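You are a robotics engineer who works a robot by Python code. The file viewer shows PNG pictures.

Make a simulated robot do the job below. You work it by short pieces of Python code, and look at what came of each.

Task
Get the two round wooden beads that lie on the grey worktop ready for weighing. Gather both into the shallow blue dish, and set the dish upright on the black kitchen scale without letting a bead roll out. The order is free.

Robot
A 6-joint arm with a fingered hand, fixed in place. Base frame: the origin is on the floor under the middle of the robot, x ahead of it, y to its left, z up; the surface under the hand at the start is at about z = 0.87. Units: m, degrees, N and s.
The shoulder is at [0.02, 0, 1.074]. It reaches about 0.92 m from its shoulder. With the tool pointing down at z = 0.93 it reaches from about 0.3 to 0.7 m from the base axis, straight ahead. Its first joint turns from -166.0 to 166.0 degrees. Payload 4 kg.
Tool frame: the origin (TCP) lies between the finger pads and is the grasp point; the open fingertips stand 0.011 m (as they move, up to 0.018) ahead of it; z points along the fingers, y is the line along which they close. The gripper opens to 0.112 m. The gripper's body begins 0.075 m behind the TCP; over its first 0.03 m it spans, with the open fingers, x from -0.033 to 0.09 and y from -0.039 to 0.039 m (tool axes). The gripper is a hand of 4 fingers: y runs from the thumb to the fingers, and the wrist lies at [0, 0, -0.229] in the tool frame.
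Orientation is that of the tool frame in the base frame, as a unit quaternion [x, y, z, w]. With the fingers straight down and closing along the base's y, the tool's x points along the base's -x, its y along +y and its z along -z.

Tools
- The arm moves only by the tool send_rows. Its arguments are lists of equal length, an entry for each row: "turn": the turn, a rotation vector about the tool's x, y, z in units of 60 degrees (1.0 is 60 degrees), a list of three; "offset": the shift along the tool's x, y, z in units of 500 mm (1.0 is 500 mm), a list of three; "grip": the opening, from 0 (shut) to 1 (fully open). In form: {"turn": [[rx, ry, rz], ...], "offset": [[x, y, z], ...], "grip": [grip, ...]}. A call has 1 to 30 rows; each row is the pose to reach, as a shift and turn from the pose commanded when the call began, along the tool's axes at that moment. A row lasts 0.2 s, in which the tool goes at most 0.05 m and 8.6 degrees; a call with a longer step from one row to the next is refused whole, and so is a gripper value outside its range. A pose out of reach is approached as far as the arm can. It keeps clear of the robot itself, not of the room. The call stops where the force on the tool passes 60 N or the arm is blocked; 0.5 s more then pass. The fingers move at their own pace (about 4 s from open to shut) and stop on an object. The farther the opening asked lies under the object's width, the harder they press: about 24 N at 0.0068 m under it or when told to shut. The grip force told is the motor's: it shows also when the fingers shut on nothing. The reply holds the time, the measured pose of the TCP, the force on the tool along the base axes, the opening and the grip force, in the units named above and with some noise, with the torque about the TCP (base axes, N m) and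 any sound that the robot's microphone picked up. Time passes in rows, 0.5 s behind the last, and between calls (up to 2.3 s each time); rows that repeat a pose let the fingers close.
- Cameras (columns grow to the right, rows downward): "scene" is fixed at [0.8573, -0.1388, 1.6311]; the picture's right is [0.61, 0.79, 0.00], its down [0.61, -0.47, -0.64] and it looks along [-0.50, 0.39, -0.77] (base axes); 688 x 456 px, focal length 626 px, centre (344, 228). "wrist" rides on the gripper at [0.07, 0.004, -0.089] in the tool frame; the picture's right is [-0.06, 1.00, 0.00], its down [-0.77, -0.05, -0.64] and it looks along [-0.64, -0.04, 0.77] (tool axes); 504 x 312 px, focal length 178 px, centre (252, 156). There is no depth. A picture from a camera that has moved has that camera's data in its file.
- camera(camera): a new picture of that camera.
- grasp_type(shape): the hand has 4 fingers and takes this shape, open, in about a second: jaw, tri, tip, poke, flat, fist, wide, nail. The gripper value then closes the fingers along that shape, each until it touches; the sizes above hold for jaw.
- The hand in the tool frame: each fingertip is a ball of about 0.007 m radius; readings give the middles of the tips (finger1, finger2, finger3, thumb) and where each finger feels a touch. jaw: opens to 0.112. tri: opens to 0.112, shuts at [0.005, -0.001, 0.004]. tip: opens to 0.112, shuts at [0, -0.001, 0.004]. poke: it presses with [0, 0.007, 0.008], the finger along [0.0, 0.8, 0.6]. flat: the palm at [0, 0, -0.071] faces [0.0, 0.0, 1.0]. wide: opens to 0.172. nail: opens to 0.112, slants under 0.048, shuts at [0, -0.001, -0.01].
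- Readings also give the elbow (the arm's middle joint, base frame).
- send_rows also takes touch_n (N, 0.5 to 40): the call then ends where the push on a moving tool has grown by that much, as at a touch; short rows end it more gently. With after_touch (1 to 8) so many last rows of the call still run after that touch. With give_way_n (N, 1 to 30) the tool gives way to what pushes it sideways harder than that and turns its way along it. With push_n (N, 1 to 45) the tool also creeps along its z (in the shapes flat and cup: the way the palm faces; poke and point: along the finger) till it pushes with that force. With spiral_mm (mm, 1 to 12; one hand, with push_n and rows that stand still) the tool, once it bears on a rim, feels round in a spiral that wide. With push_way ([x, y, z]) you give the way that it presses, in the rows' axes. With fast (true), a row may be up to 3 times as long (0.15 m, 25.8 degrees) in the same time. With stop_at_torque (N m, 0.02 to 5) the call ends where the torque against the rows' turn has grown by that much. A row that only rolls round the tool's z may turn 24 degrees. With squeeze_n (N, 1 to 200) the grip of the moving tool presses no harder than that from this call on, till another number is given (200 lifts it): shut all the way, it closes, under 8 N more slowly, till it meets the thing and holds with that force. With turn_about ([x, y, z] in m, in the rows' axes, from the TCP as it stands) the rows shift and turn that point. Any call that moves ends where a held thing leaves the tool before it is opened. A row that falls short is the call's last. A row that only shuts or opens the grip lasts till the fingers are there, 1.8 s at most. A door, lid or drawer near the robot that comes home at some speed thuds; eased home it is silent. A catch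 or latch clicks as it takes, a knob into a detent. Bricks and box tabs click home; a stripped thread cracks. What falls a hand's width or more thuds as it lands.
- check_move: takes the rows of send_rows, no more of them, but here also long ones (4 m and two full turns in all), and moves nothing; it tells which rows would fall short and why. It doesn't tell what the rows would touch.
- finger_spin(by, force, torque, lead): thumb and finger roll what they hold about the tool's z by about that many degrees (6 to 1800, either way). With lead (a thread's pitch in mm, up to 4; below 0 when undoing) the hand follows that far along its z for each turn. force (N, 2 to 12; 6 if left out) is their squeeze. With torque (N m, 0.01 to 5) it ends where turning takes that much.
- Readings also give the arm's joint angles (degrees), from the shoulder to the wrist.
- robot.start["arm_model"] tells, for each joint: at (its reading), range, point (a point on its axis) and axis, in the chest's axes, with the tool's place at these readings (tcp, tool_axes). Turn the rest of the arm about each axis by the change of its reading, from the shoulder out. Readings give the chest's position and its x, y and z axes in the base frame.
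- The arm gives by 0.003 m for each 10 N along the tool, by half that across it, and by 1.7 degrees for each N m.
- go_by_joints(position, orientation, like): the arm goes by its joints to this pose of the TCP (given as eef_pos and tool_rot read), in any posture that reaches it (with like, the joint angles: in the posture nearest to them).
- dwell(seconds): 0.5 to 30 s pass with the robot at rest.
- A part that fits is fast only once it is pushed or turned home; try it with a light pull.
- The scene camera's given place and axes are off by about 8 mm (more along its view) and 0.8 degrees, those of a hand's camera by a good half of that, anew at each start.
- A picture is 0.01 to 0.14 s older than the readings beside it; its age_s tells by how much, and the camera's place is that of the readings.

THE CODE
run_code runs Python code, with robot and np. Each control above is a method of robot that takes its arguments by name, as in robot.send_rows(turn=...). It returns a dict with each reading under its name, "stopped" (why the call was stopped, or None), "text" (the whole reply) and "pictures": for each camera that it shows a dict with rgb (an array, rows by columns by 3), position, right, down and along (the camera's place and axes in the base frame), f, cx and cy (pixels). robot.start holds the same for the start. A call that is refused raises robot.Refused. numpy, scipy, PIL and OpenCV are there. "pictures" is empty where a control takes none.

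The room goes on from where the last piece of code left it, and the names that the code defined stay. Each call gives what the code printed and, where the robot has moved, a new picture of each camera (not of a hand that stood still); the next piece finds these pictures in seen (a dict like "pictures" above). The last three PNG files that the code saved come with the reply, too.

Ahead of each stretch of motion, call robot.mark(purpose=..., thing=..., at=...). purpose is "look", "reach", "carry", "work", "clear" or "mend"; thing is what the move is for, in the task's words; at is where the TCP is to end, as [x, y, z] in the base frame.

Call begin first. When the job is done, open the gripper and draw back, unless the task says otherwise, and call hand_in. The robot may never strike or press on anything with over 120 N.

Request:
begin()

```text
The code runs in /workdir/runs/start0.
t: 0.0
eef_pos: [0.3966, 0.2835, 1.1135]
tool_rot: [0.0, 1.0, 0.0, 0.0]
wrist_force: [0.2, -0.6, 0.1]
moment: [0.01, -0.02, 0.02]
finger_gap: 0.1122
grip_force: 0.1
shape: jaw
fingertips: [[0.0186, 0.062, 0.0052], [0.0, 0.0621, 0.0055], [-0.0188, 0.0618, 0.0053], [0.0005, -0.065, 0.0031]]
joint angles: [-37.0, 21.5, 0.0, 90.8, 0.0, 67.7, -53.0]
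elbow: [0.1623, 0.1061, 1.4236]
chest position: [-0.0002, -0.0008, 1.074]
chest axes: [[1.0, 0.0, 0.0], [0.0, 1.0, 0.0], [0.0, 0.0, 1.0]]
at 0 s; pictures: scene, wrist
```

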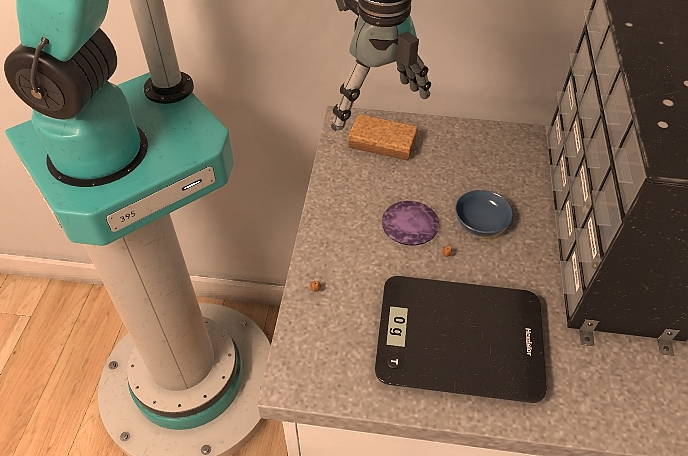

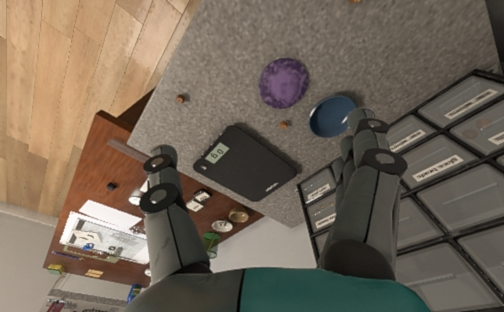

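```python
from PIL import Image
import json
S=robot.start
print(S.keys())
for k,v in S.items():
    if k!='pictures': print(k, v)
for c,p in S['pictures'].items():
    print(c,{k:(v if k!='rgb' else v.shape) for k,v in p.items()})
def crop(p,box,s,name):
    im=Image.fromarray(p['rgb']).crop(box); im=im.resize((im.width*s,im.height*s),Image.BICUBIC); im.save(name)
crop(S['pictures']['scene'],(290,170,560,320),5,'a.png')
crop(S['pictures']['wrist'],(150,30,390,220),5,'b.png')
```

```text
dict_keys(['stopped', 'text', 't', 'eef_pos', 'tool_rot', 'wrist_force', 'moment', 'finger_gap', 'grip_force', 'shape', 'fingertips', 'joint angles', 'elbow', 'chest position', 'chest axes', 'pictures', 'arm_model'])
stopped None
text t: 0.0
eef_pos: [0.3966, 0.2835, 1.1135]
tool_rot: [0.0, 1.0, 0.0, 0.0]
wrist_force: [0.2, -0.6, 0.1]
moment: [0.01, -0.02, 0.02]
finger_gap: 0.1122
grip_force: 0.1
shape: jaw
fingertips: [[0.0186, 0.062, 0.0052], [0.0, 0.0621, 0.0055], [-0.0188, 0.0618, 0.0053], [0.0005, -0.065, 0.0031]]
joint angles: [-37.0, 21.5, 0.0, 90.8, 0.0, 67.7, -53.0]
elbow: [0.1623, 0.1061, 1.4236]
chest position: [-0.0002, -0.0008, 1.074]
chest axes: [[1.0, 0.0, 0.0], [0.0, 1.0, 0.0], [0.0, 0.0, 1.0]]
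t 0.0
eef_pos [0.3966, 0.2835, 1.1135]
tool_rot [0.0, 1.0, 0.0, 0.0]
wrist_force [0.2, -0.6, 0.1]
moment [0.01, -0.02, 0.02]
finger_gap 0.1122
grip_force 0.1
shape jaw
fingertips [[0.0186, 0.062, 0.0052], [0.0, 0.0621, 0.0055], [-0.0188, 0.0618, 0.0053], [0.0005, -0.065, 0.0031]]
joint angles [-37.0, 21.5, 0.0, 90.8, 0.0, 67.7, -53.0]
elbow [0.1623, 0.1061, 1.4236]
chest position [-0.0002, -0.0008, 1.074]
chest axes [[1.0, 0.0, 0.0], [0.0, 1.0, 0.0], [0.0, 0.0, 1.0]]
arm_model {'at': [-36.97, 21.5, 0.0, 90.78, -0.01, 67.72, -53.03], 'range': [[-164.0, 164.0], [-84.0, 118.0], [0.0, 0.0], [2.0, 147.0], [-84.0, 84.0], [-115.0, 115.0], [-172.0, 172.0]], 'point': [[0.02, 0.0, -0.1647], [0.02, 0.0, 0.0], [0.0541, 0.0257, 0.1084], [0.1615, 0.1065, 0.3478], [0.3383, 0.2396, 0.2974], [0.3957, 0.2828, 0.2679], [0.3957, 0.2828, 0.1979]], 'axis': [[0.0, 0.0, -1.0], [-0.6014, 0.7989, 0.0], [0.0, 0.0, 0.0], [-0.6014, 0.7989, 0.0], [-0.303, -0.2281, -0.9253], [-0.6015, 0.7989, 0.0001], [-0.0001, 0.0, -1.0]], 'slides': [False, False, False, False, False, False, False], 'tcp': [0.3956, 0.2828, 0.0392], 'tool_axes': [[-1.0, -0.0001, 0.0001], [-0.0001, 1.0, 0.0], [-0.0001, 0.0, -1.0]]}
scene {'position': array([ 0.8573, -0.1388,  1.6311]), 'right': array([0.6125, 0.7905, 0.    ]), 'down': array([ 0.6087, -0.4716, -0.638 ]), 'along': array([-0.5043,  0.3908, -0.77  ]), 'f': 625.8, 'cx': 344.0, 'cy': 228.0, 'age_s': 0.117, 'rgb': (456, 688, 3)}
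wrist {'position': array([0.3257, 0.2868, 1.2029]), 'right': array([0.0635, 0.998 , 0.001 ]), 'down': array([ 0.7639, -0.0492,  0.6434]), 'along': array([ 0.6421, -0.0401, -0.7656]), 'f': 178.1, 'cx': 252.0, 'cy': 156.0, 'age_s': 0.108, 'rgb': (312, 504, 3)}
at 0 s; pictures: a.png, b.png
```

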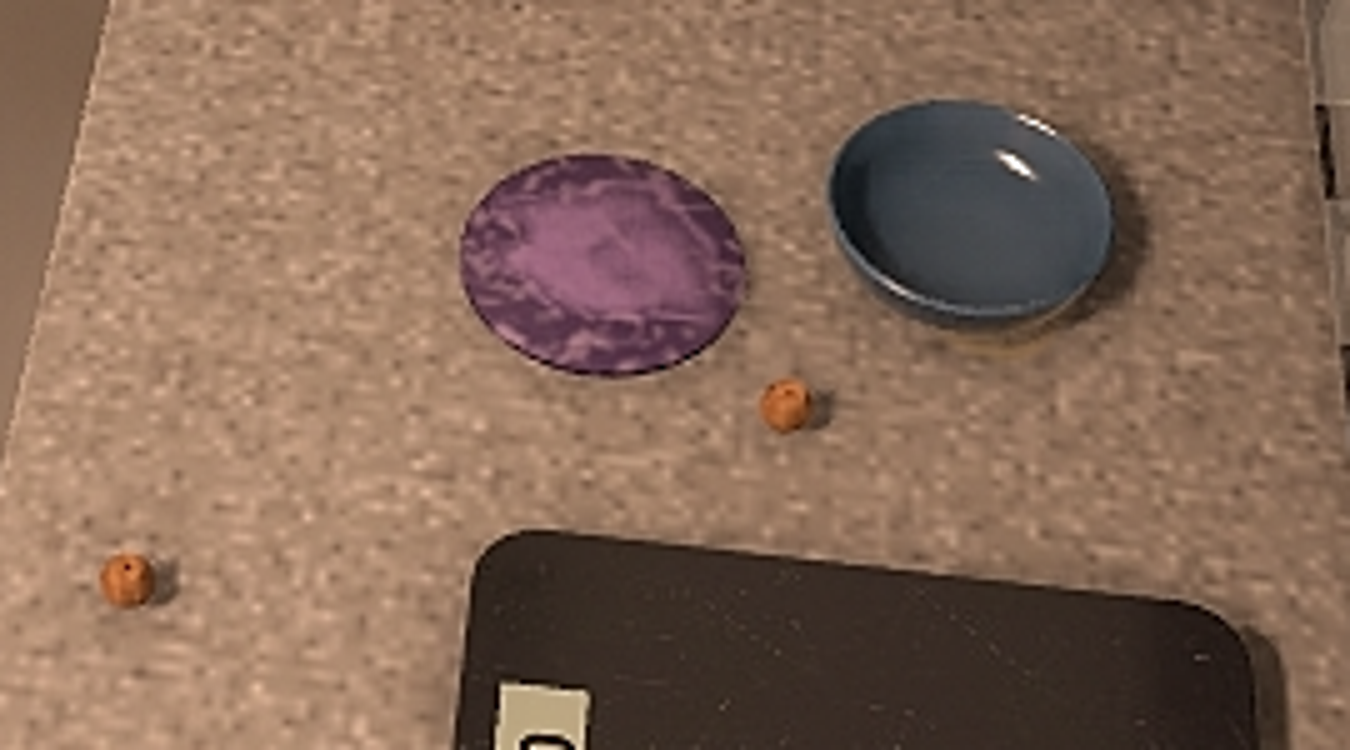

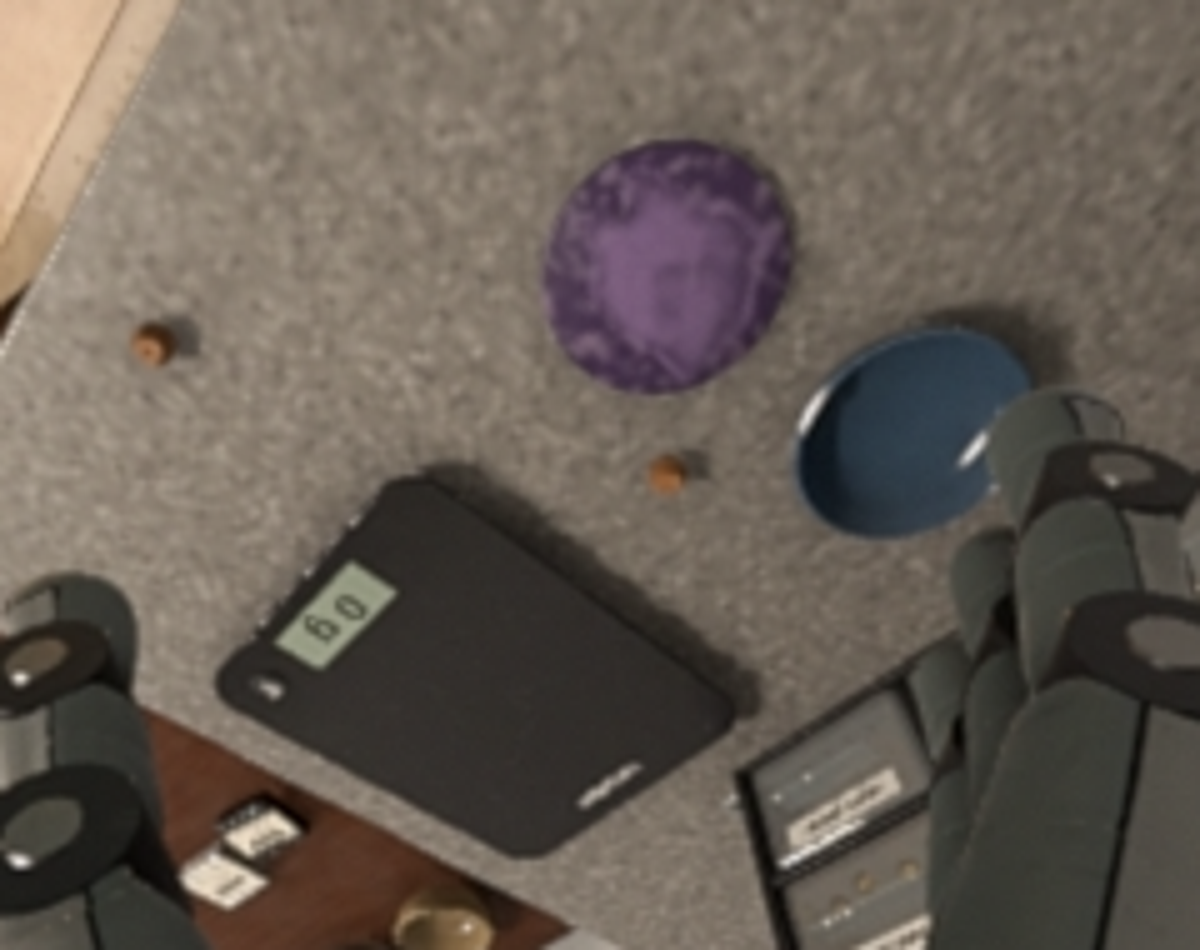

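```python
from scipy.spatial.transform import Rotation as R
from scipy.optimize import least_squares
import cv2
np.set_printoptions(precision=4,suppress=True)
def ray(p,u,v):
    d=np.array(p['along'])+np.array(p['right'])*(u-p['cx'])/p['f']+np.array(p['down'])*(v-p['cy'])/p['f']
    return np.array(p['position']),d/np.linalg.norm(d)
def onz(p,u,v,z):
    o,d=ray(p,u,v); return o+d*(z-o[2])/d[2]
def proj(p,X):
    d=np.array(X)-np.array(p['position']); z=d@p['along']
    return np.stack([p['cx']+p['f']*(d@p['right'])/z,p['cy']+p['f']*(d@p['down'])/z],-1)
def tri(rs):
    A=np.zeros((3,3));b=np.zeros(3)
    for o,d in rs:
        M=np.eye(3)-np.outer(d,d);A+=M;b+=M@o
    X=np.linalg.solve(A,b)
    return X,[np.linalg.norm(np.cross(X-o,d)) for o,d in rs]
sc=S['pictures']['scene'];wr=S['pictures']['wrist']
a=lambda x,y:(290+x/5,170+y/5); b=lambda x,y:(150+x/5,30+y/5)
for n,u,w in [('b1',a(127,580),b(153,344)),('b2',a(786,405),b(667,473)),('coaster',a(603,265),b(670,270)),('T',(393.5,363.5),b(270,688)),('disp',(397.3,326.5),b(336,615)),('logo',(528,341.5),b(610,786))]:
    print(n,tri([ray(sc,*u),ray(wr,*w)]),onz(sc,*u,0.878),onz(wr,*w,0.878))
for n,u in [('dishL',a(828,195)),('dishR',a(1114,220)),('dishT',a(960,99)),('dishB',a(985,318))]:
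    print(n,onz(sc,*u,0.895))
for n,u in [('cab',(568,325)),('cab2',(548,130)),('tab',(259,405)),('tab',(328,106)),('tab',(600,450))]:
    print(n,onz(sc,*u,0.87))
for u in [(386,276),(540,291),(548,402),(375,380)]: print(onz(sc,*u,0.89))
crop(sc,(440,170,540,270),10,'a.png')
crop(sc,(300,0,688,456),2,'b.png')
```

```text
b1 (array([0.4391, 0.1445, 0.8922]), [np.float64(0.008480360069230745), np.float64(0.008480360069230709)]) [0.4251 0.1436 0.878 ] [0.4497 0.145  0.878 ]
b2 (array([0.5048, 0.3334, 0.895 ]), [np.float64(0.004417395308985579), np.float64(0.0044173953089855136)]) [0.4957 0.3394 0.878 ] [0.5174 0.3402 0.878 ]
coaster (array([0.4283, 0.3307, 0.8895]), [np.float64(0.005235651973845611), np.float64(0.005235651973845612)]) [0.4202 0.3325 0.878 ] [0.4349 0.3372 0.878 ]
T (array([0.601 , 0.1505, 0.9018]), [np.float64(0.008179946239913688), np.float64(0.008179946239913624)]) [0.5886 0.1525 0.878 ] [0.6285 0.1467 0.878 ]
disp (array([0.5614, 0.1899, 0.9004]), [np.float64(0.007090145388632415), np.float64(0.007090145388632334)]) [0.549  0.1934 0.878 ] [0.5837 0.1888 0.878 ]
logo (array([0.6823, 0.3108, 0.9015]), [np.float64(0.005956253259043905), np.float64(0.005956253259043784)]) [0.6755 0.3184 0.878 ] [0.7154 0.3183 0.878 ]
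dishL [0.4518 0.3967 0.895 ]
dishR [0.5138 0.4598 0.895 ]
dishT [0.4481 0.4592 0.895 ]
dishB [0.5167 0.3995 0.895 ]
cab [0.6902 0.3873 0.87  ]
cab2 [0.403  0.6816 0.87  ]
tab [ 0.5247 -0.0186  0.87  ]
tab [0.1044 0.4065 0.87  ]
tab [0.8284 0.279  0.87  ]
[0.4804 0.2301 0.89  ]
[0.6342 0.3861 0.89  ]
[0.7514 0.2659 0.89  ]
[0.596  0.1139 0.89  ]
at 0 s; pictures: a.png, b.png
```

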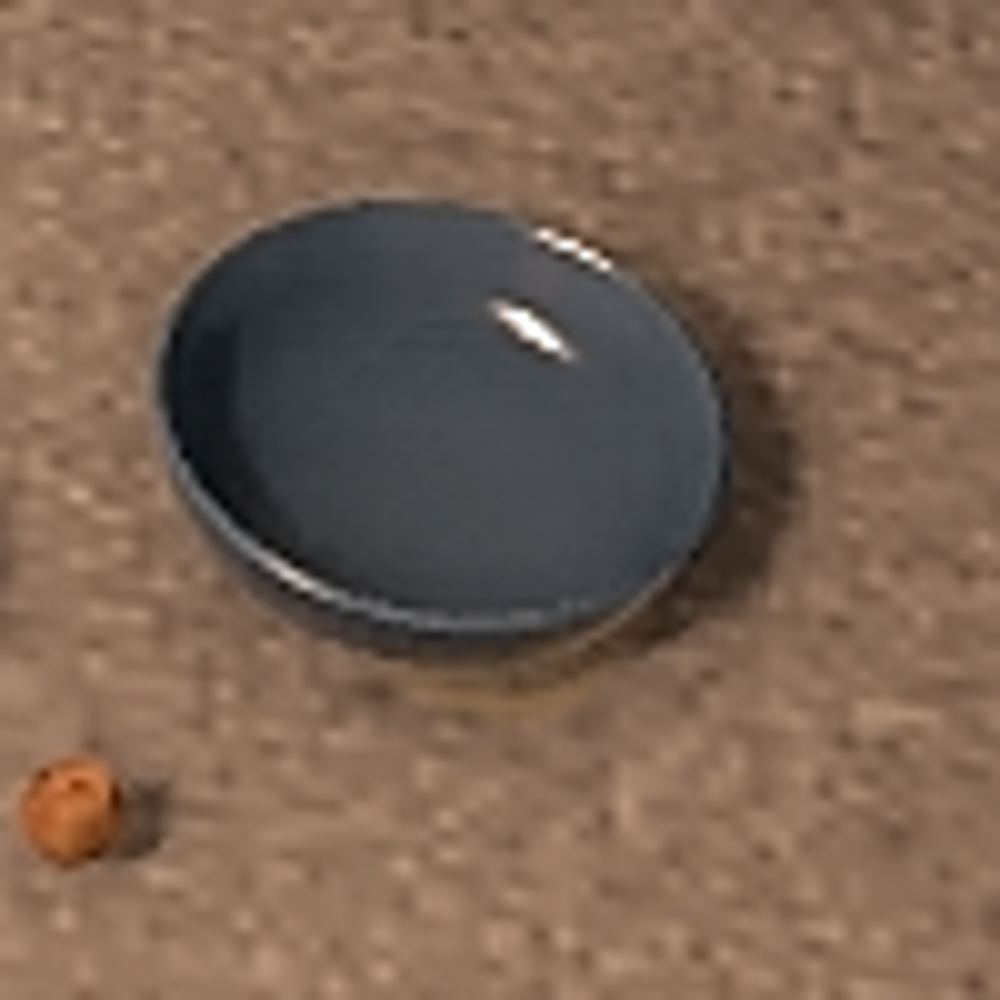

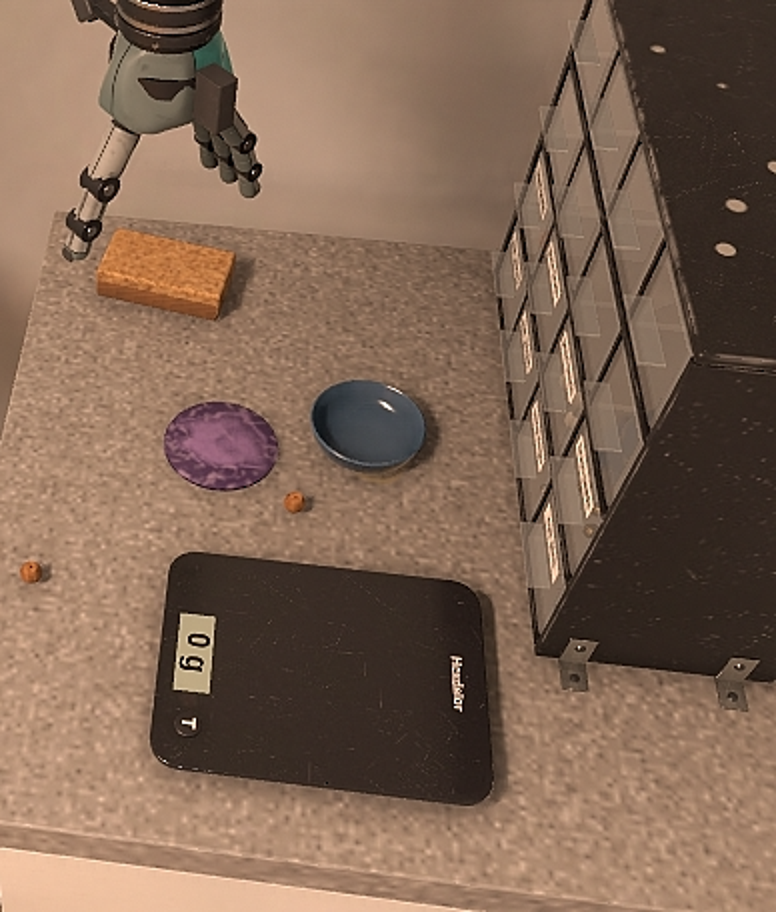

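```python
from PIL import ImageDraw
def pose(r): return np.array(r['eef_pos']),R.from_quat(r['tool_rot'])
def tips(r):
    p,q=pose(r); return p+q.apply(np.array(r['fingertips']))
def show(p,box,s,name,pts=None,col='red',rad=2):
    im=Image.fromarray(p['rgb']).crop(box); im=im.resize((im.width*s,im.height*s),Image.BICUBIC)
    d=ImageDraw.Draw(im)
    if pts is not None:
        for u,v in proj(p,np.array(pts)):
            x=(u-box[0])*s;y=(v-box[1])*s; d.ellipse([x-rad,y-rad,x+rad,y+rad],fill=col)
    im.save(name)
show(sc,(310,0,460,150),7,'a.png',tips(S),rad=4)
print(proj(sc,tips(S)),proj(wr,tips(S)))
show(wr,(0,0,504,312),3,'b.png',tips(S),rad=4)
show(sc,(0,0,344,456),3,'c.png',[[0,0,0],[0.02,0,0.9093],[0.02,0,1.074],[0,0,0.5]],rad=4)
```

```text
[[411.0207  87.9046]
 [420.4691  95.0602]
 [430.0477 102.27  ]
 [343.9681 133.2759]] [[358.2016 115.1034]
 [349.0129 140.9442]
 [341.2003 162.5713]
 [156.3438 152.4375]]
at 0 s; pictures: a.png, b.png, c.png
```

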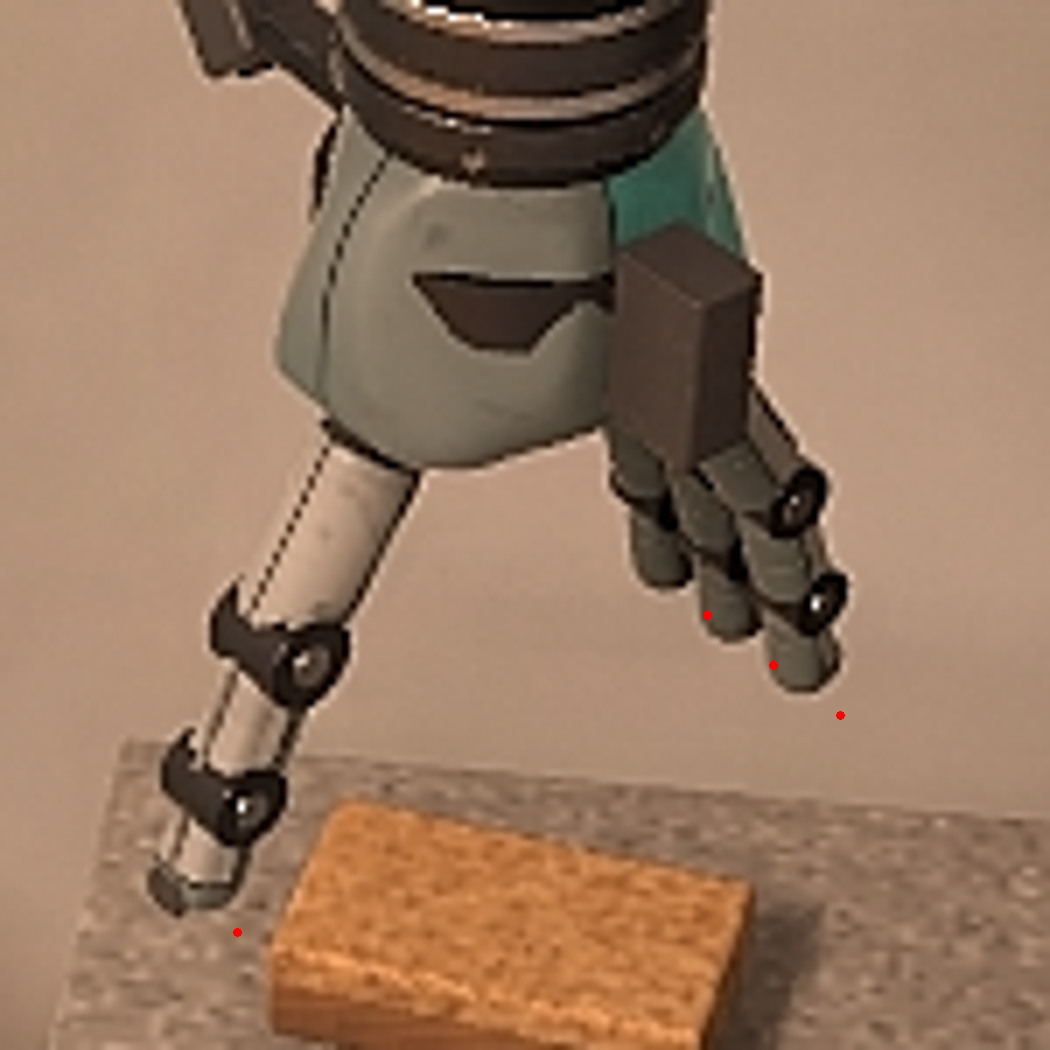

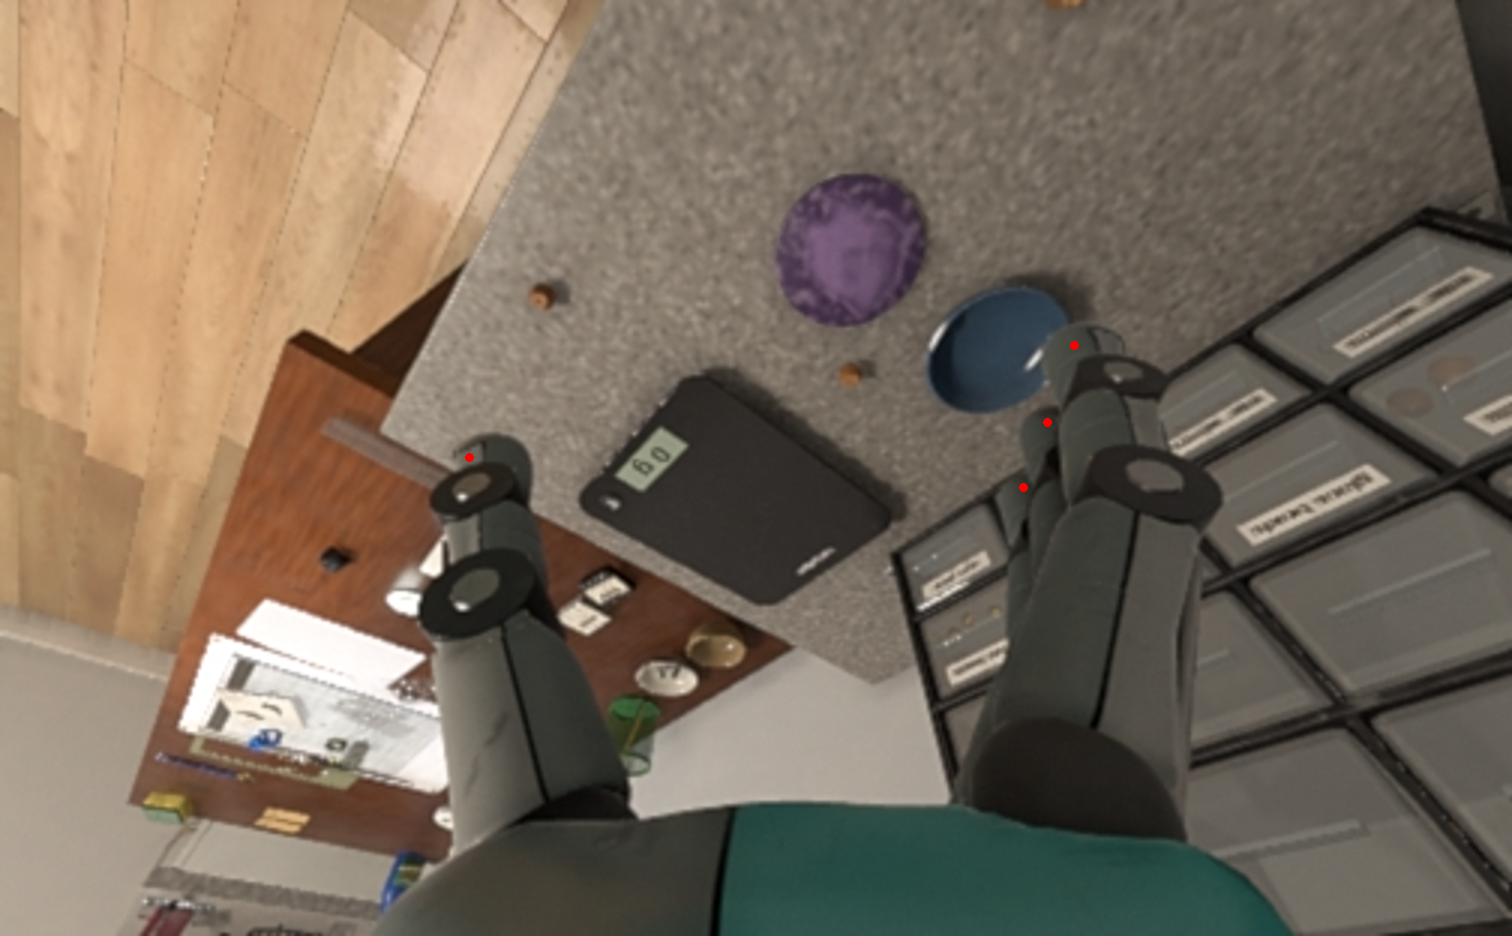

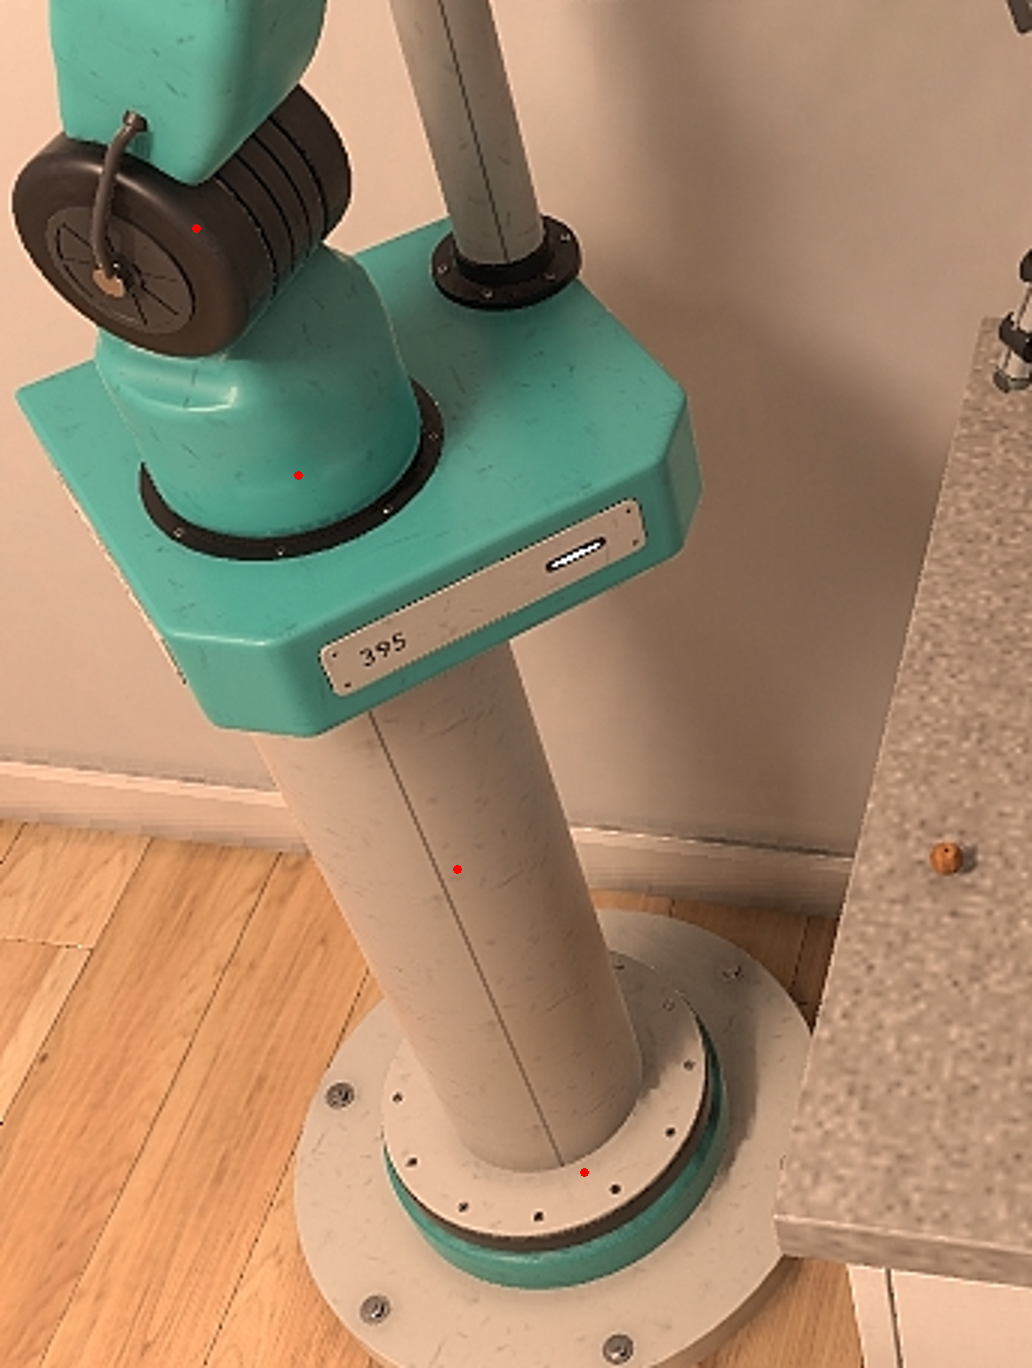

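```python
def cam_corr(p,x,r=None):
    # x: 3 shift (camera axes), 3 rotvec (camera axes)
    M=np.stack([p['right'],p['down'],p['along']],1).astype(float)
    U,_,Vt=np.linalg.svd(M);M=U@Vt
    M2=M@R.from_rotvec(x[3:6]).as_matrix()
    q=dict(p);q['position']=np.array(p['position'])+M@x[:3];q['right'],q['down'],q['along']=M2.T
    return q
pairs=[(a(127,580),b(153,344),'b'),(a(786,405),b(667,473),'b'),(a(603,263),b(670,277),'c'),((393.5,363.5),b(270,688),'s'),(a(502,683),b(354,562),'s'),(a(590,690),b(397,594),'s'),((528,341.5),b(610,786),'s'),((259,405.3),(383/3,429/3),'t'),((568,326),(893/3,552/3),'t')]
tsc=np.array([[404.6,79.7],[414.4,86.9],[424.6,93.9],[338.1,124.6]])
twr=np.array([[1078,357],[1050,437],[1021,500],[492,468]])/3
def res(x):
    c1=cam_corr(sc,x[:6]);c2=cam_corr(wr,x[6:12]);zt,zs=x[12:14]
    r=[x[:3]/[.005,.005,.008],x[3:6]/np.radians(.5),x[6:9]/.003,x[9:12]/np.radians(.3),[(zt-.87)/.005]]
    for u,w,k in pairs:
        z={'b':zt+.008,'c':zt+.004,'s':zs,'t':zt}[k]
        r.append((proj(c2,onz(c1,*u,z))-w)/0.7)
    r.append(((proj(c1,tips(S))-tsc)/1.5).ravel());r.append(((proj(c2,tips(S))-twr)/4).ravel())
    return np.concatenate(r)
x0=np.r_[np.zeros(12),.87,.89];o=least_squares(res,x0,x_scale=0.01);X=o.x;print(X,o.fun)
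c1=cam_corr(sc,X[:6]);c2=cam_corr(wr,X[6:12]);zt=X[12]
print('b1',onz(c1,*a(127,580),zt+.008),'b2',onz(c1,*a(786,405),zt+.008))
rim_s=np.array([[157,385],[190,285],[280,218],[400,198],[540,228],[660,305],[722,410],[712,515],[640,592],[500,636],[350,615],[230,535],[175,460]])/10+[440,170]
rim_w=np.array([b(*t) for t in [(796,450),(812,393),(870,343),(950,326),(1010,350),(810,505),(880,539),(950,524)]])
def resd(y):
    return np.r_[[np.linalg.norm(onz(c1,*u,y[2])[:2]-y[:2])-y[3] for u in rim_s],[np.linalg.norm(onz(c2,*u,y[2])[:2]-y[:2])-y[3] for u in rim_w]]
od=least_squares(resd,[.48,.43,.895,.044]);print('dish',od.x,od.fun)
print('scale',[onz(c1,*u,X[13]) for u in [(386,275),(540,291),(548,403),(374,381)]])
print('cab',onz(c1,568,326,zt),onz(c2,1428/3,210/3,zt))
# cabinet top
B=onz(c1,568,326,zt)
for h in (.25,.3,.35): print(h,proj(c1,B+[0,0,h]))
```

```text
[ 0.0037  0.0046 -0.0001 -0.0076  0.007  -0.0077 -0.0017 -0.0021 -0.0018
  0.0047 -0.0056  0.0007  0.8709  0.8909] [ 0.7335  0.9163 -0.0074 -0.8689  0.8004 -0.8874 -0.5571 -0.7061 -0.6032
  0.8904 -1.0786  0.1305  0.172   0.5896 -0.6878  1.1263  0.1479 -0.8245
  1.0331 -0.5254 -0.8583 -0.9203  0.4999  0.1929 -0.5744 -0.6825 -0.1558
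 -0.2121  0.6141  0.4627 -0.8672  0.3146  0.2417  0.0195  0.2575 -0.4601
  0.4395 -0.4724  0.045   0.2798  0.2636  0.3327 -0.1364  0.8043 -0.117
 -0.6205  0.1311]
b1 [0.4435 0.1433 0.8789] b2 [0.5124 0.3381 0.8789]
dish [0.4965 0.4287 0.8924 0.0448] [-0.0016 -0.0009  0.0002  0.0004 -0.0001 -0.     -0.     -0.0002 -0.0004
  0.0001  0.0002 -0.0015 -0.0017  0.0001  0.0031  0.0025  0.0002 -0.0014
 -0.0003  0.0004  0.0008]
scale [array([0.4962, 0.2305, 0.8909]), array([0.6489, 0.3858, 0.8909]), array([0.7663, 0.266 , 0.8909]), array([0.6122, 0.1129, 0.8909])]
cab [0.7057 0.3865 0.8709] [0.4312 0.6642 0.8709]
0.25 [634.5052 207.916 ]
0.3 [652.6522 175.6949]
0.35 [673.1455 139.3078]
at 0 s; pictures: none, as the robot has not moved
```

```python
from scipy.spatial.transform import Slerp
from scipy.interpolate import CubicSpline
def yawR(d): return R.from_euler('z',d,degrees=True)*R.from_quat([0,1,0,0])
cmd={'p':np.array(S['eef_pos']),'q':yawR(0),'g':1.0}
log=[]
def mkrows(P,Q,G):
    p0,q0=cmd['p'],cmd['q']
    return dict(turn=[((q0.inv()*q).as_rotvec(degrees=True)/60).tolist() for q in Q],offset=[(q0.inv().apply(p-p0)/.5).tolist() for p in P],grip=[float(np.clip(g,0,1)) for g in G])
def bez(C,t):
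    C=np.array(C,float)
    from math import comb
    n=len(C)-1
    return sum(comb(n,i)*np.outer(t**i*(1-t)**(n-i),C[i]) for i in range(n+1))
def plan(ctrl,q=None,g=None,vmax=0.035,wmax=7.0,nmin=2):
    q=cmd['q'] if q is None else q; g=cmd['g'] if g is None else g
    D=bez([cmd['p']]+list(ctrl),np.linspace(0,1,400))
    s=np.r_[0,np.cumsum(np.linalg.norm(np.diff(D,axis=0),axis=1))];L=s[-1]
    rv=(cmd['q'].inv()*q).as_rotvec();ang=np.degrees(np.linalg.norm(rv))
    n=int(max(nmin,np.ceil(1.5*L/vmax),np.ceil(1.5*ang/wmax)))
    t=np.arange(1,n+1)/n;e=3*t**2-2*t**3
    P=np.stack([np.interp(e*L,s,D[:,k]) for k in range(3)],1)
    Q=[cmd['q']*R.from_rotvec(rv*k) for k in e];G=cmd['g']+(g-cmd['g'])*t
    return P,Q,G
def brief(r):
    print(r['text'])
def run(P,Q,G,**kw):
    r=robot.send_rows(**mkrows(P,Q,G),**kw)
    cmd['g']=float(G[-1]);cmd['q']=Q[-1]
    if r['stopped'] or 'push_n' in kw: cmd['p']=np.array(r['eef_pos'])
    else: cmd['p']=np.array(P[-1])
    log.append(r);brief(r);print('stopped:',r['stopped']);return r
tgt=np.array([0.4965,0.4287,0.945])
P,Q,G=plan([[0.4965,0.4287,1.04],tgt],yawR(45),1.0)
print(len(P),robot.check_move(**mkrows(P,Q,G))['text'])
robot.mark(purpose='reach',thing='shallow blue dish',at=[0.4965,0.4287,0.886])
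r1=run(P,Q,G)
```

```text
12 every row is in reach
fingertips at the last pose, as now bent (base frame): [[0.438, 0.458, 0.94], [0.452, 0.472, 0.94], [0.465, 0.485, 0.94], [0.541, 0.383, 0.942]]
t: 2.8
eef_pos: [0.4949, 0.4281, 0.9441]
tool_rot: [-0.381, 0.925, -0.001, -0.002]
wrist_force: [-0.7, -0.6, -0.3]
moment: [-0.05, 0.01, -0.01]
finger_gap: 0.1122
grip_force: 0.0
shape: jaw
fingertips: [[0.0186, 0.062, 0.0052], [0.0, 0.0621, 0.0055], [-0.0188, 0.0618, 0.0053], [0.0005, -0.065, 0.0031]]
joint angles: [-41.9, 57.5, 0.0, 54.7, -0.3, 68.1, -92.6]
elbow: [0.2781, 0.2311, 1.2523]
joints allow a turn about the tool's z of: [260.0, -80.0]
chest position: [-0.0002, -0.0008, 1.074]
chest axes: [[1.0, 0.0, 0.0], [0.0, 1.0, 0.0], [0.0, 0.0, 1.0]]
stopped: None
at 3 s; pictures: scene, wrist
```

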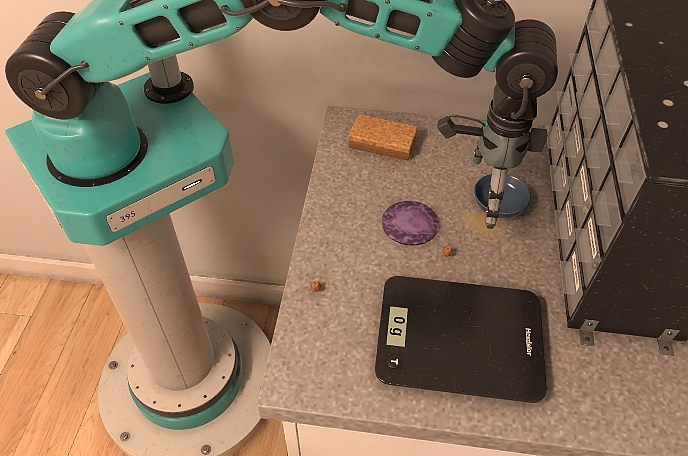

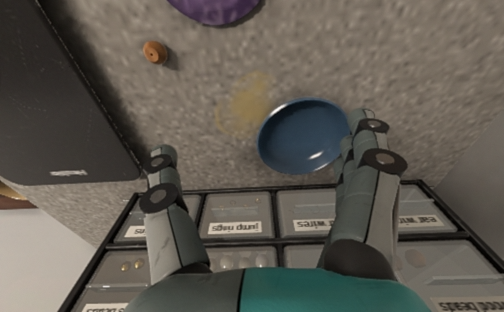

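```python
v1=dict(seen)
ra=robot.camera(camera='scene');rb=robot.camera(camera='wrist')
print(rb['text'])
v1b={'scene':ra['pictures']['scene'],'wrist':rb['pictures']['wrist']}
for v in (v1,v1b): print({k:x for k,x in v['wrist'].items() if k!='rgb'})
show(cam_corr(v1b['scene'],X[:6]),(440,130,580,270),7,'a.png',tips(r1),rad=3)
show(cam_corr(v1b['wrist'],X[6:12]),(120,20,400,220),5,'b.png',tips(r1),rad=3)
d=np.abs(v1['wrist']['rgb'].astype(int)-v1b['wrist']['rgb']);Image.fromarray(np.clip(d*4,0,255).astype('uint8')).save('c.png')
```

```text
taken
{'position': array([0.4436, 0.382 , 1.0333]), 'right': array([-0.659 ,  0.7522,  0.0016]), 'down': array([0.5796, 0.5065, 0.6383]), 'along': array([ 0.4792,  0.4215, -0.7698]), 'f': 178.1, 'cx': 252.0, 'cy': 156.0, 'age_s': 0.124}
{'position': array([0.4436, 0.382 , 1.0333]), 'right': array([-0.659 ,  0.7522,  0.0016]), 'down': array([0.5796, 0.5065, 0.6383]), 'along': array([ 0.4792,  0.4215, -0.7698]), 'f': 178.1, 'cx': 252.0, 'cy': 156.0, 'age_s': 0.124}
at 3 s; pictures: a.png, b.png, c.png
```

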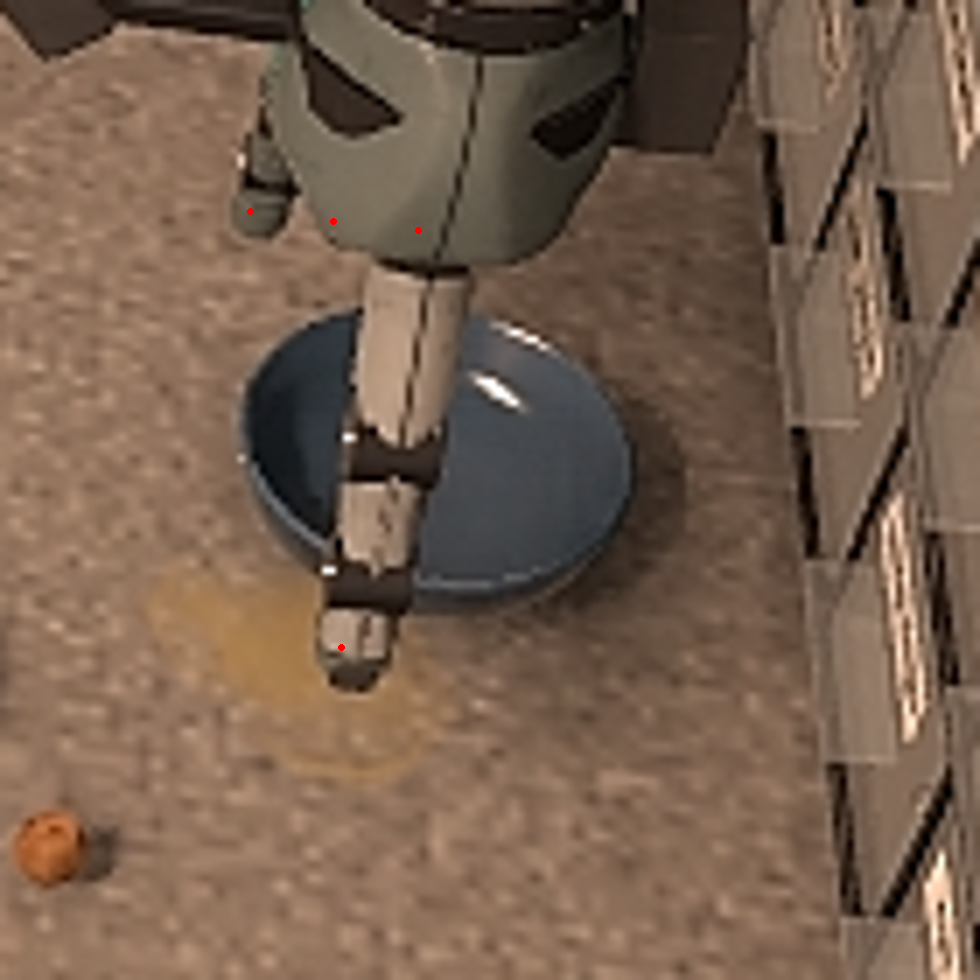

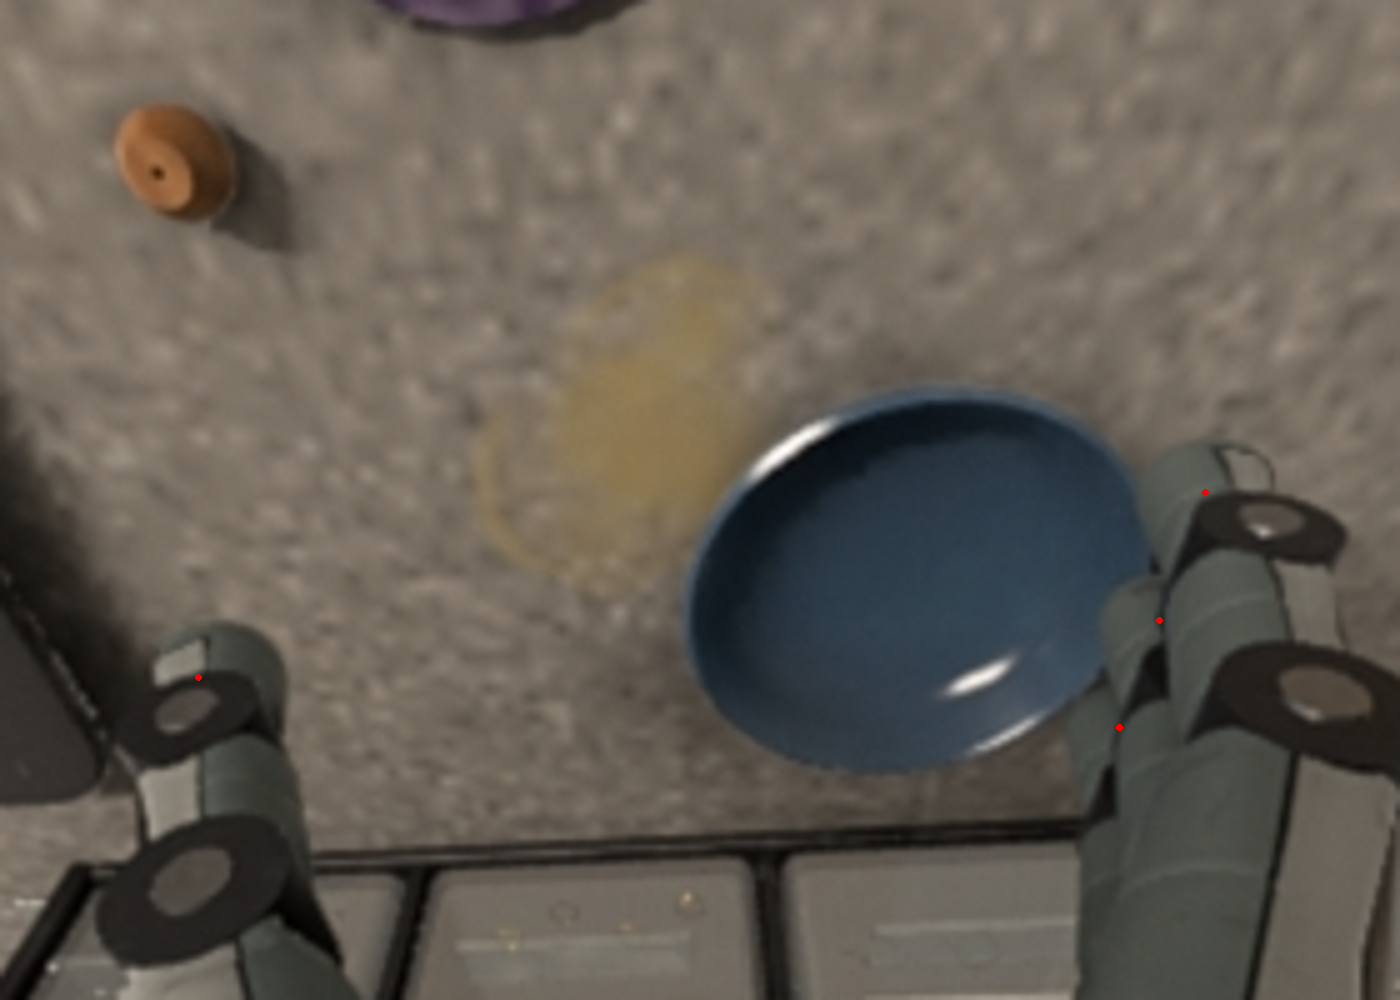

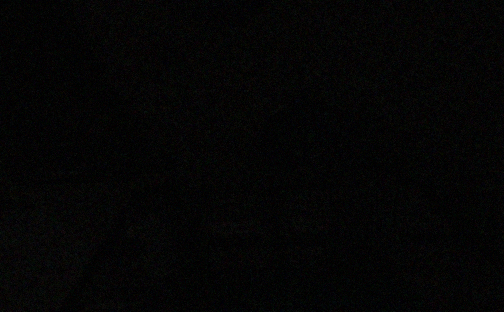

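```python
def rect(p,z,box=(0.25,0.0,0.8,0.7),res=0.001):
    xs=np.arange(box[0],box[2],res);ys=np.arange(box[1],box[3],res)
    G=np.stack(list(np.meshgrid(xs,ys))+[np.full((len(ys),len(xs)),z)],-1)
    uv=proj(p,G.reshape(-1,3)).reshape(len(ys),len(xs),2).astype('float32')-0.5
    dep=(G-p['position'])@p['along']
    uv[dep<0.02]=-100
    return cv2.remap(p['rgb'],uv[...,0],uv[...,1],cv2.INTER_CUBIC),G
def hp(im):
    g=cv2.cvtColor(im,cv2.COLOR_RGB2GRAY).astype('float32')
    return cv2.GaussianBlur(g,(0,0),1.3)-cv2.GaussianBlur(g,(0,0),6)
def match(pa,pb,z,W=18,Sr=10,thr=0.6):
    A,G=rect(pa,z);B,_=rect(pb,z);ha,hb=hp(A),hp(B);out=[]
    ga=A.mean(2);gb=B.mean(2)
    for i in range(W+Sr,A.shape[0]-W-Sr,18):
        for j in range(W+Sr,A.shape[1]-W-Sr,18):
            ta=ga[i-W:i+W+1,j-W:j+W+1];tb=gb[i-W:i+W+1,j-W:j+W+1]
            if ta.min()<60 or tb.min()<60 or ta.std()>13 or tb.std()>13: continue
            m=cv2.matchTemplate(hb[i-W-Sr:i+W+Sr+1,j-W-Sr:j+W+Sr+1],ha[i-W:i+W+1,j-W:j+W+1],cv2.TM_CCOEFF_NORMED)
            k,l=np.unravel_index(m.argmax(),m.shape)
            if m[k,l]<thr or k in(0,2*Sr) or l in(0,2*Sr): continue
            dk=.5*(m[k-1,l]-m[k+1,l])/(m[k-1,l]-2*m[k,l]+m[k+1,l]);dl=.5*(m[k,l-1]-m[k,l+1])/(m[k,l-1]-2*m[k,l]+m[k,l+1])
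            Xa=G[i,j];Xb=Xa+[(l+dl-Sr)*.001,(k+dk-Sr)*.001,0]
            out.append(np.r_[proj(pa,Xa),proj(pb,Xb),Xa[:2],(Xb-Xa)[:2],m[k,l]])
    return np.array(out)
views={'s0':('s',sc),'w0':('w',wr),'w1':('w',v1b['wrist'])}
def cc(n,x):
    k,p=views[n];return cam_corr(p,x[:6] if k=='s' else x[6:12])
M={}
for n1,n2 in [('s0','w0'),('s0','w1'),('w0','w1')]:
    m=match(cc(n1,X),cc(n2,X),X[12]);M[n1,n2]=m;print(n1,n2,len(m),np.median(m[:,6:],0),m[:,6:8].std(0))
Image.fromarray(np.hstack([rect(cc(n,X),X[12])[0][::-1] for n in views])).save('a.png')
def BA(X):
    wn=[n for n in views if views[n][0]=='w']
    def cams(x):
        C={n:cc(n,x) for n in views}
        for i,n in enumerate(wn): C[n]=cam_corr(C[n],x[13+6*i:19+6*i])
        return C
    def res(x):
        C=cams(x)
        r=[x[:3]/[.005,.005,.008],x[3:6]/np.radians(.5),x[6:9]/.003,x[9:12]/np.radians(.3),[(x[12]-.87)/.005]]
        for i,n in enumerate(wn): r+= [x[13+6*i:16+6*i]/.0004,x[16+6*i:19+6*i]/.001]
        for (n1,n2),m in M.items():
            if len(m)==0: continue
            p=C[n1];d=p['along']+np.outer((m[:,0]-p['cx'])/p['f'],p['right'])+np.outer((m[:,1]-p['cy'])/p['f'],p['down'])
            Pw=p['position']+d*((x[12]-p['position'][2])/d[:,2])[:,None]
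            e=(proj(C[n2],Pw)-m[:,2:4]).ravel()/0.5
            r.append(np.sign(e)*np.sqrt(np.log1p(e**2)))
        r.append(((proj(C['s0'],tips(S))-tsc)/2).ravel());r.append(((proj(C['w0'],tips(S))-twr)/5).ravel())
        return np.concatenate(r)
    o=least_squares(res,np.r_[X[:13],np.zeros(6*len(wn))],x_scale=0.003)
    sd=np.sqrt(np.diag(np.linalg.inv(o.jac.T@o.jac)))
    print(o.x,'\nsd',sd[:13],'rms',np.sqrt(np.mean(o.fun**2)),o.fun[-16:]);return o.x,cams(o.x)
X2,C=BA(X)
```

```text
s0 w0 180 [ 0.0006 -0.0016  0.9507] [0.001  0.0005]
s0 w1 45 [-0.0018 -0.0017  0.9537] [0.0009 0.0017]
w0 w1 38 [-0.001   0.0005  0.9474] [0.0019 0.0011]
[ 0.0071  0.0111 -0.0061 -0.0016  0.0007 -0.0084 -0.0029 -0.001  -0.0042
  0.0101 -0.0037  0.0019  0.8695  0.0001 -0.0003  0.0001  0.001  -0.
 -0.0006 -0.0001  0.0003 -0.0001 -0.0006 -0.0001  0.0006] 
sd [0.0026 0.0013 0.0031 0.0009 0.0023 0.0025 0.0009 0.001  0.0011 0.0014
 0.0022 0.0026 0.0013] rms 0.2689510561923592 [ 0.7068  0.2062  0.4351  0.1601  0.0237  0.2369  0.2718 -0.2896  0.0099
  0.3337  0.1233 -0.0845  0.552  -0.1284  0.0833  0.1137]
at 3 s; pictures: a.png
```

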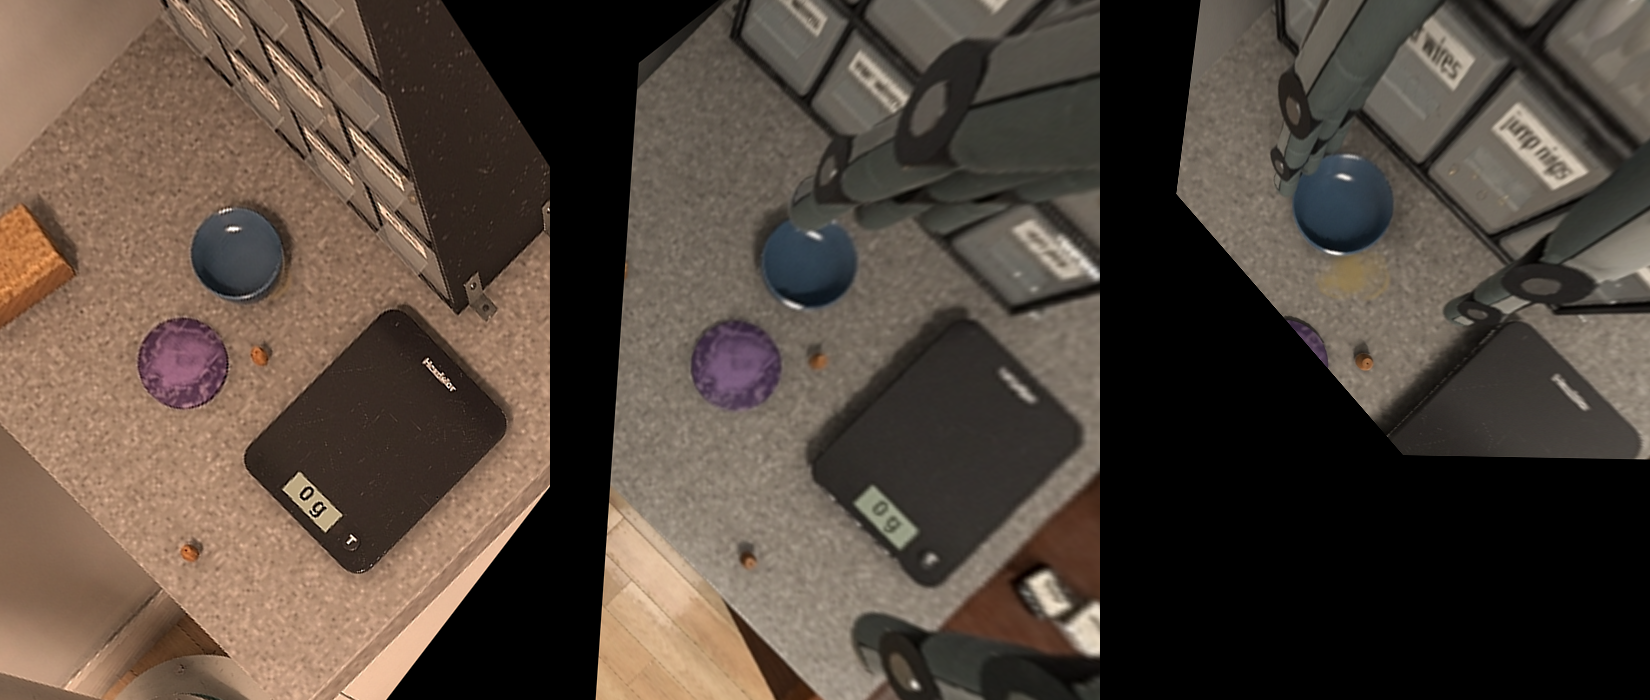

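```python
zt=X2[12];cs=C['s0'];w1=C['w1'];w0=C['w0']
rim_s1=np.array([[238,425],[262,360],[345,310],[520,330],[600,385],[635,465],[605,545],[540,585],[450,596],[280,515]])/7+[440,130]
rim_w1=np.array([[684,615],[705,528],[760,458],[850,404],[950,385],[1050,405],[1130,475],[1060,715],[970,760],[880,772],[770,745],[705,685]])/5+[120,20]
def fitrim(sets,y0):
    f=lambda y:np.concatenate([[np.linalg.norm(onz(c,*u,y[2])[:2]-y[:2])-y[3] for u in pts] for c,pts in sets])
    o=least_squares(f,y0);print('rim',o.x,np.abs(o.fun).max());return o.x
D0=fitrim([(cs,rim_s),(w0,rim_w)],[.49,.43,.895,.044])
D1=fitrim([(cs,rim_s1),(w1,rim_w1)],[.49,.47,.895,.044])
B1=tri([ray(cs,*a(127,580)),ray(w0,*b(153,344))]);B2=tri([ray(cs,*a(786,405)),ray(w0,*b(667,473)),ray(w1,120+176/5,20+162/5)]);print(B1,B2)
print('logo',tri([ray(cs,528,341.5),ray(w0,*b(610,786)),ray(w1,68.5,173.3)]))
print('disp',tri([ray(cs,*a(502,683)),ray(w0,*b(354,562))]),tri([ray(cs,*a(590,690)),ray(w0,*b(397,594))]))
uv=lambda P:np.array([(P[0]+P[1])*.70711,(P[1]-P[0])*.70711,P[2]])
xy=lambda u,v,z:np.array([(u-v)*.70711,(u+v)*.70711,z])
print('dish uv',uv(D0),uv(D1),'tcp',uv(r1['eef_pos']))
for c,u in [(cs,(568,326)),(w0,(1428/3,210/3)),(w1,(120+320/5,20+853/5)),(w1,(120+1070/5,20+820/5))]: print(uv(onz(c,*u,zt)))
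show(w1,(50,160,504,312),3,'a.png')
s1=cam_corr(v1b['scene'],X2[:6])
show(s1,(420,0,688,340),4,'b.png',np.r_[tips(r1),[np.array(r1['eef_pos'])+[0,0,.229]]],rad=3)
```

```text
rim [0.4951 0.4289 0.8905 0.0451] 0.002213260315978821
rim [0.4865 0.4809 0.8901 0.0452] 0.001973259177062585
(array([0.4426, 0.1408, 0.8771]), [np.float64(0.00010890475811283073), np.float64(0.00010890475811269225)]) (array([0.5113, 0.337 , 0.8769]), [np.float64(0.00021833360263678547), np.float64(0.0004343048197307574), np.float64(0.0003179312918120953)])
logo (array([0.6936, 0.3122, 0.8879]), [np.float64(0.0010071382284253907), np.float64(0.000775541841233168), np.float64(0.00024989949839710103)])
disp (array([0.5398, 0.2008, 0.8869]), [np.float64(0.0005489738401884246), np.float64(0.0005489738401882779)]) (array([0.557 , 0.2175, 0.8889]), [np.float64(0.00023096714889852117), np.float64(0.00023096714889850973)])
dish uv [ 0.6534 -0.0468  0.8905] [ 0.684  -0.004   0.8901] tcp [ 0.6527 -0.0472  0.9441]
[ 0.7718 -0.2269  0.8695]
[0.7761 0.1691 0.8695]
[ 0.7725 -0.1575  0.8695]
[0.7734 0.0538 0.8695]
at 3 s; pictures: a.png, b.png
```

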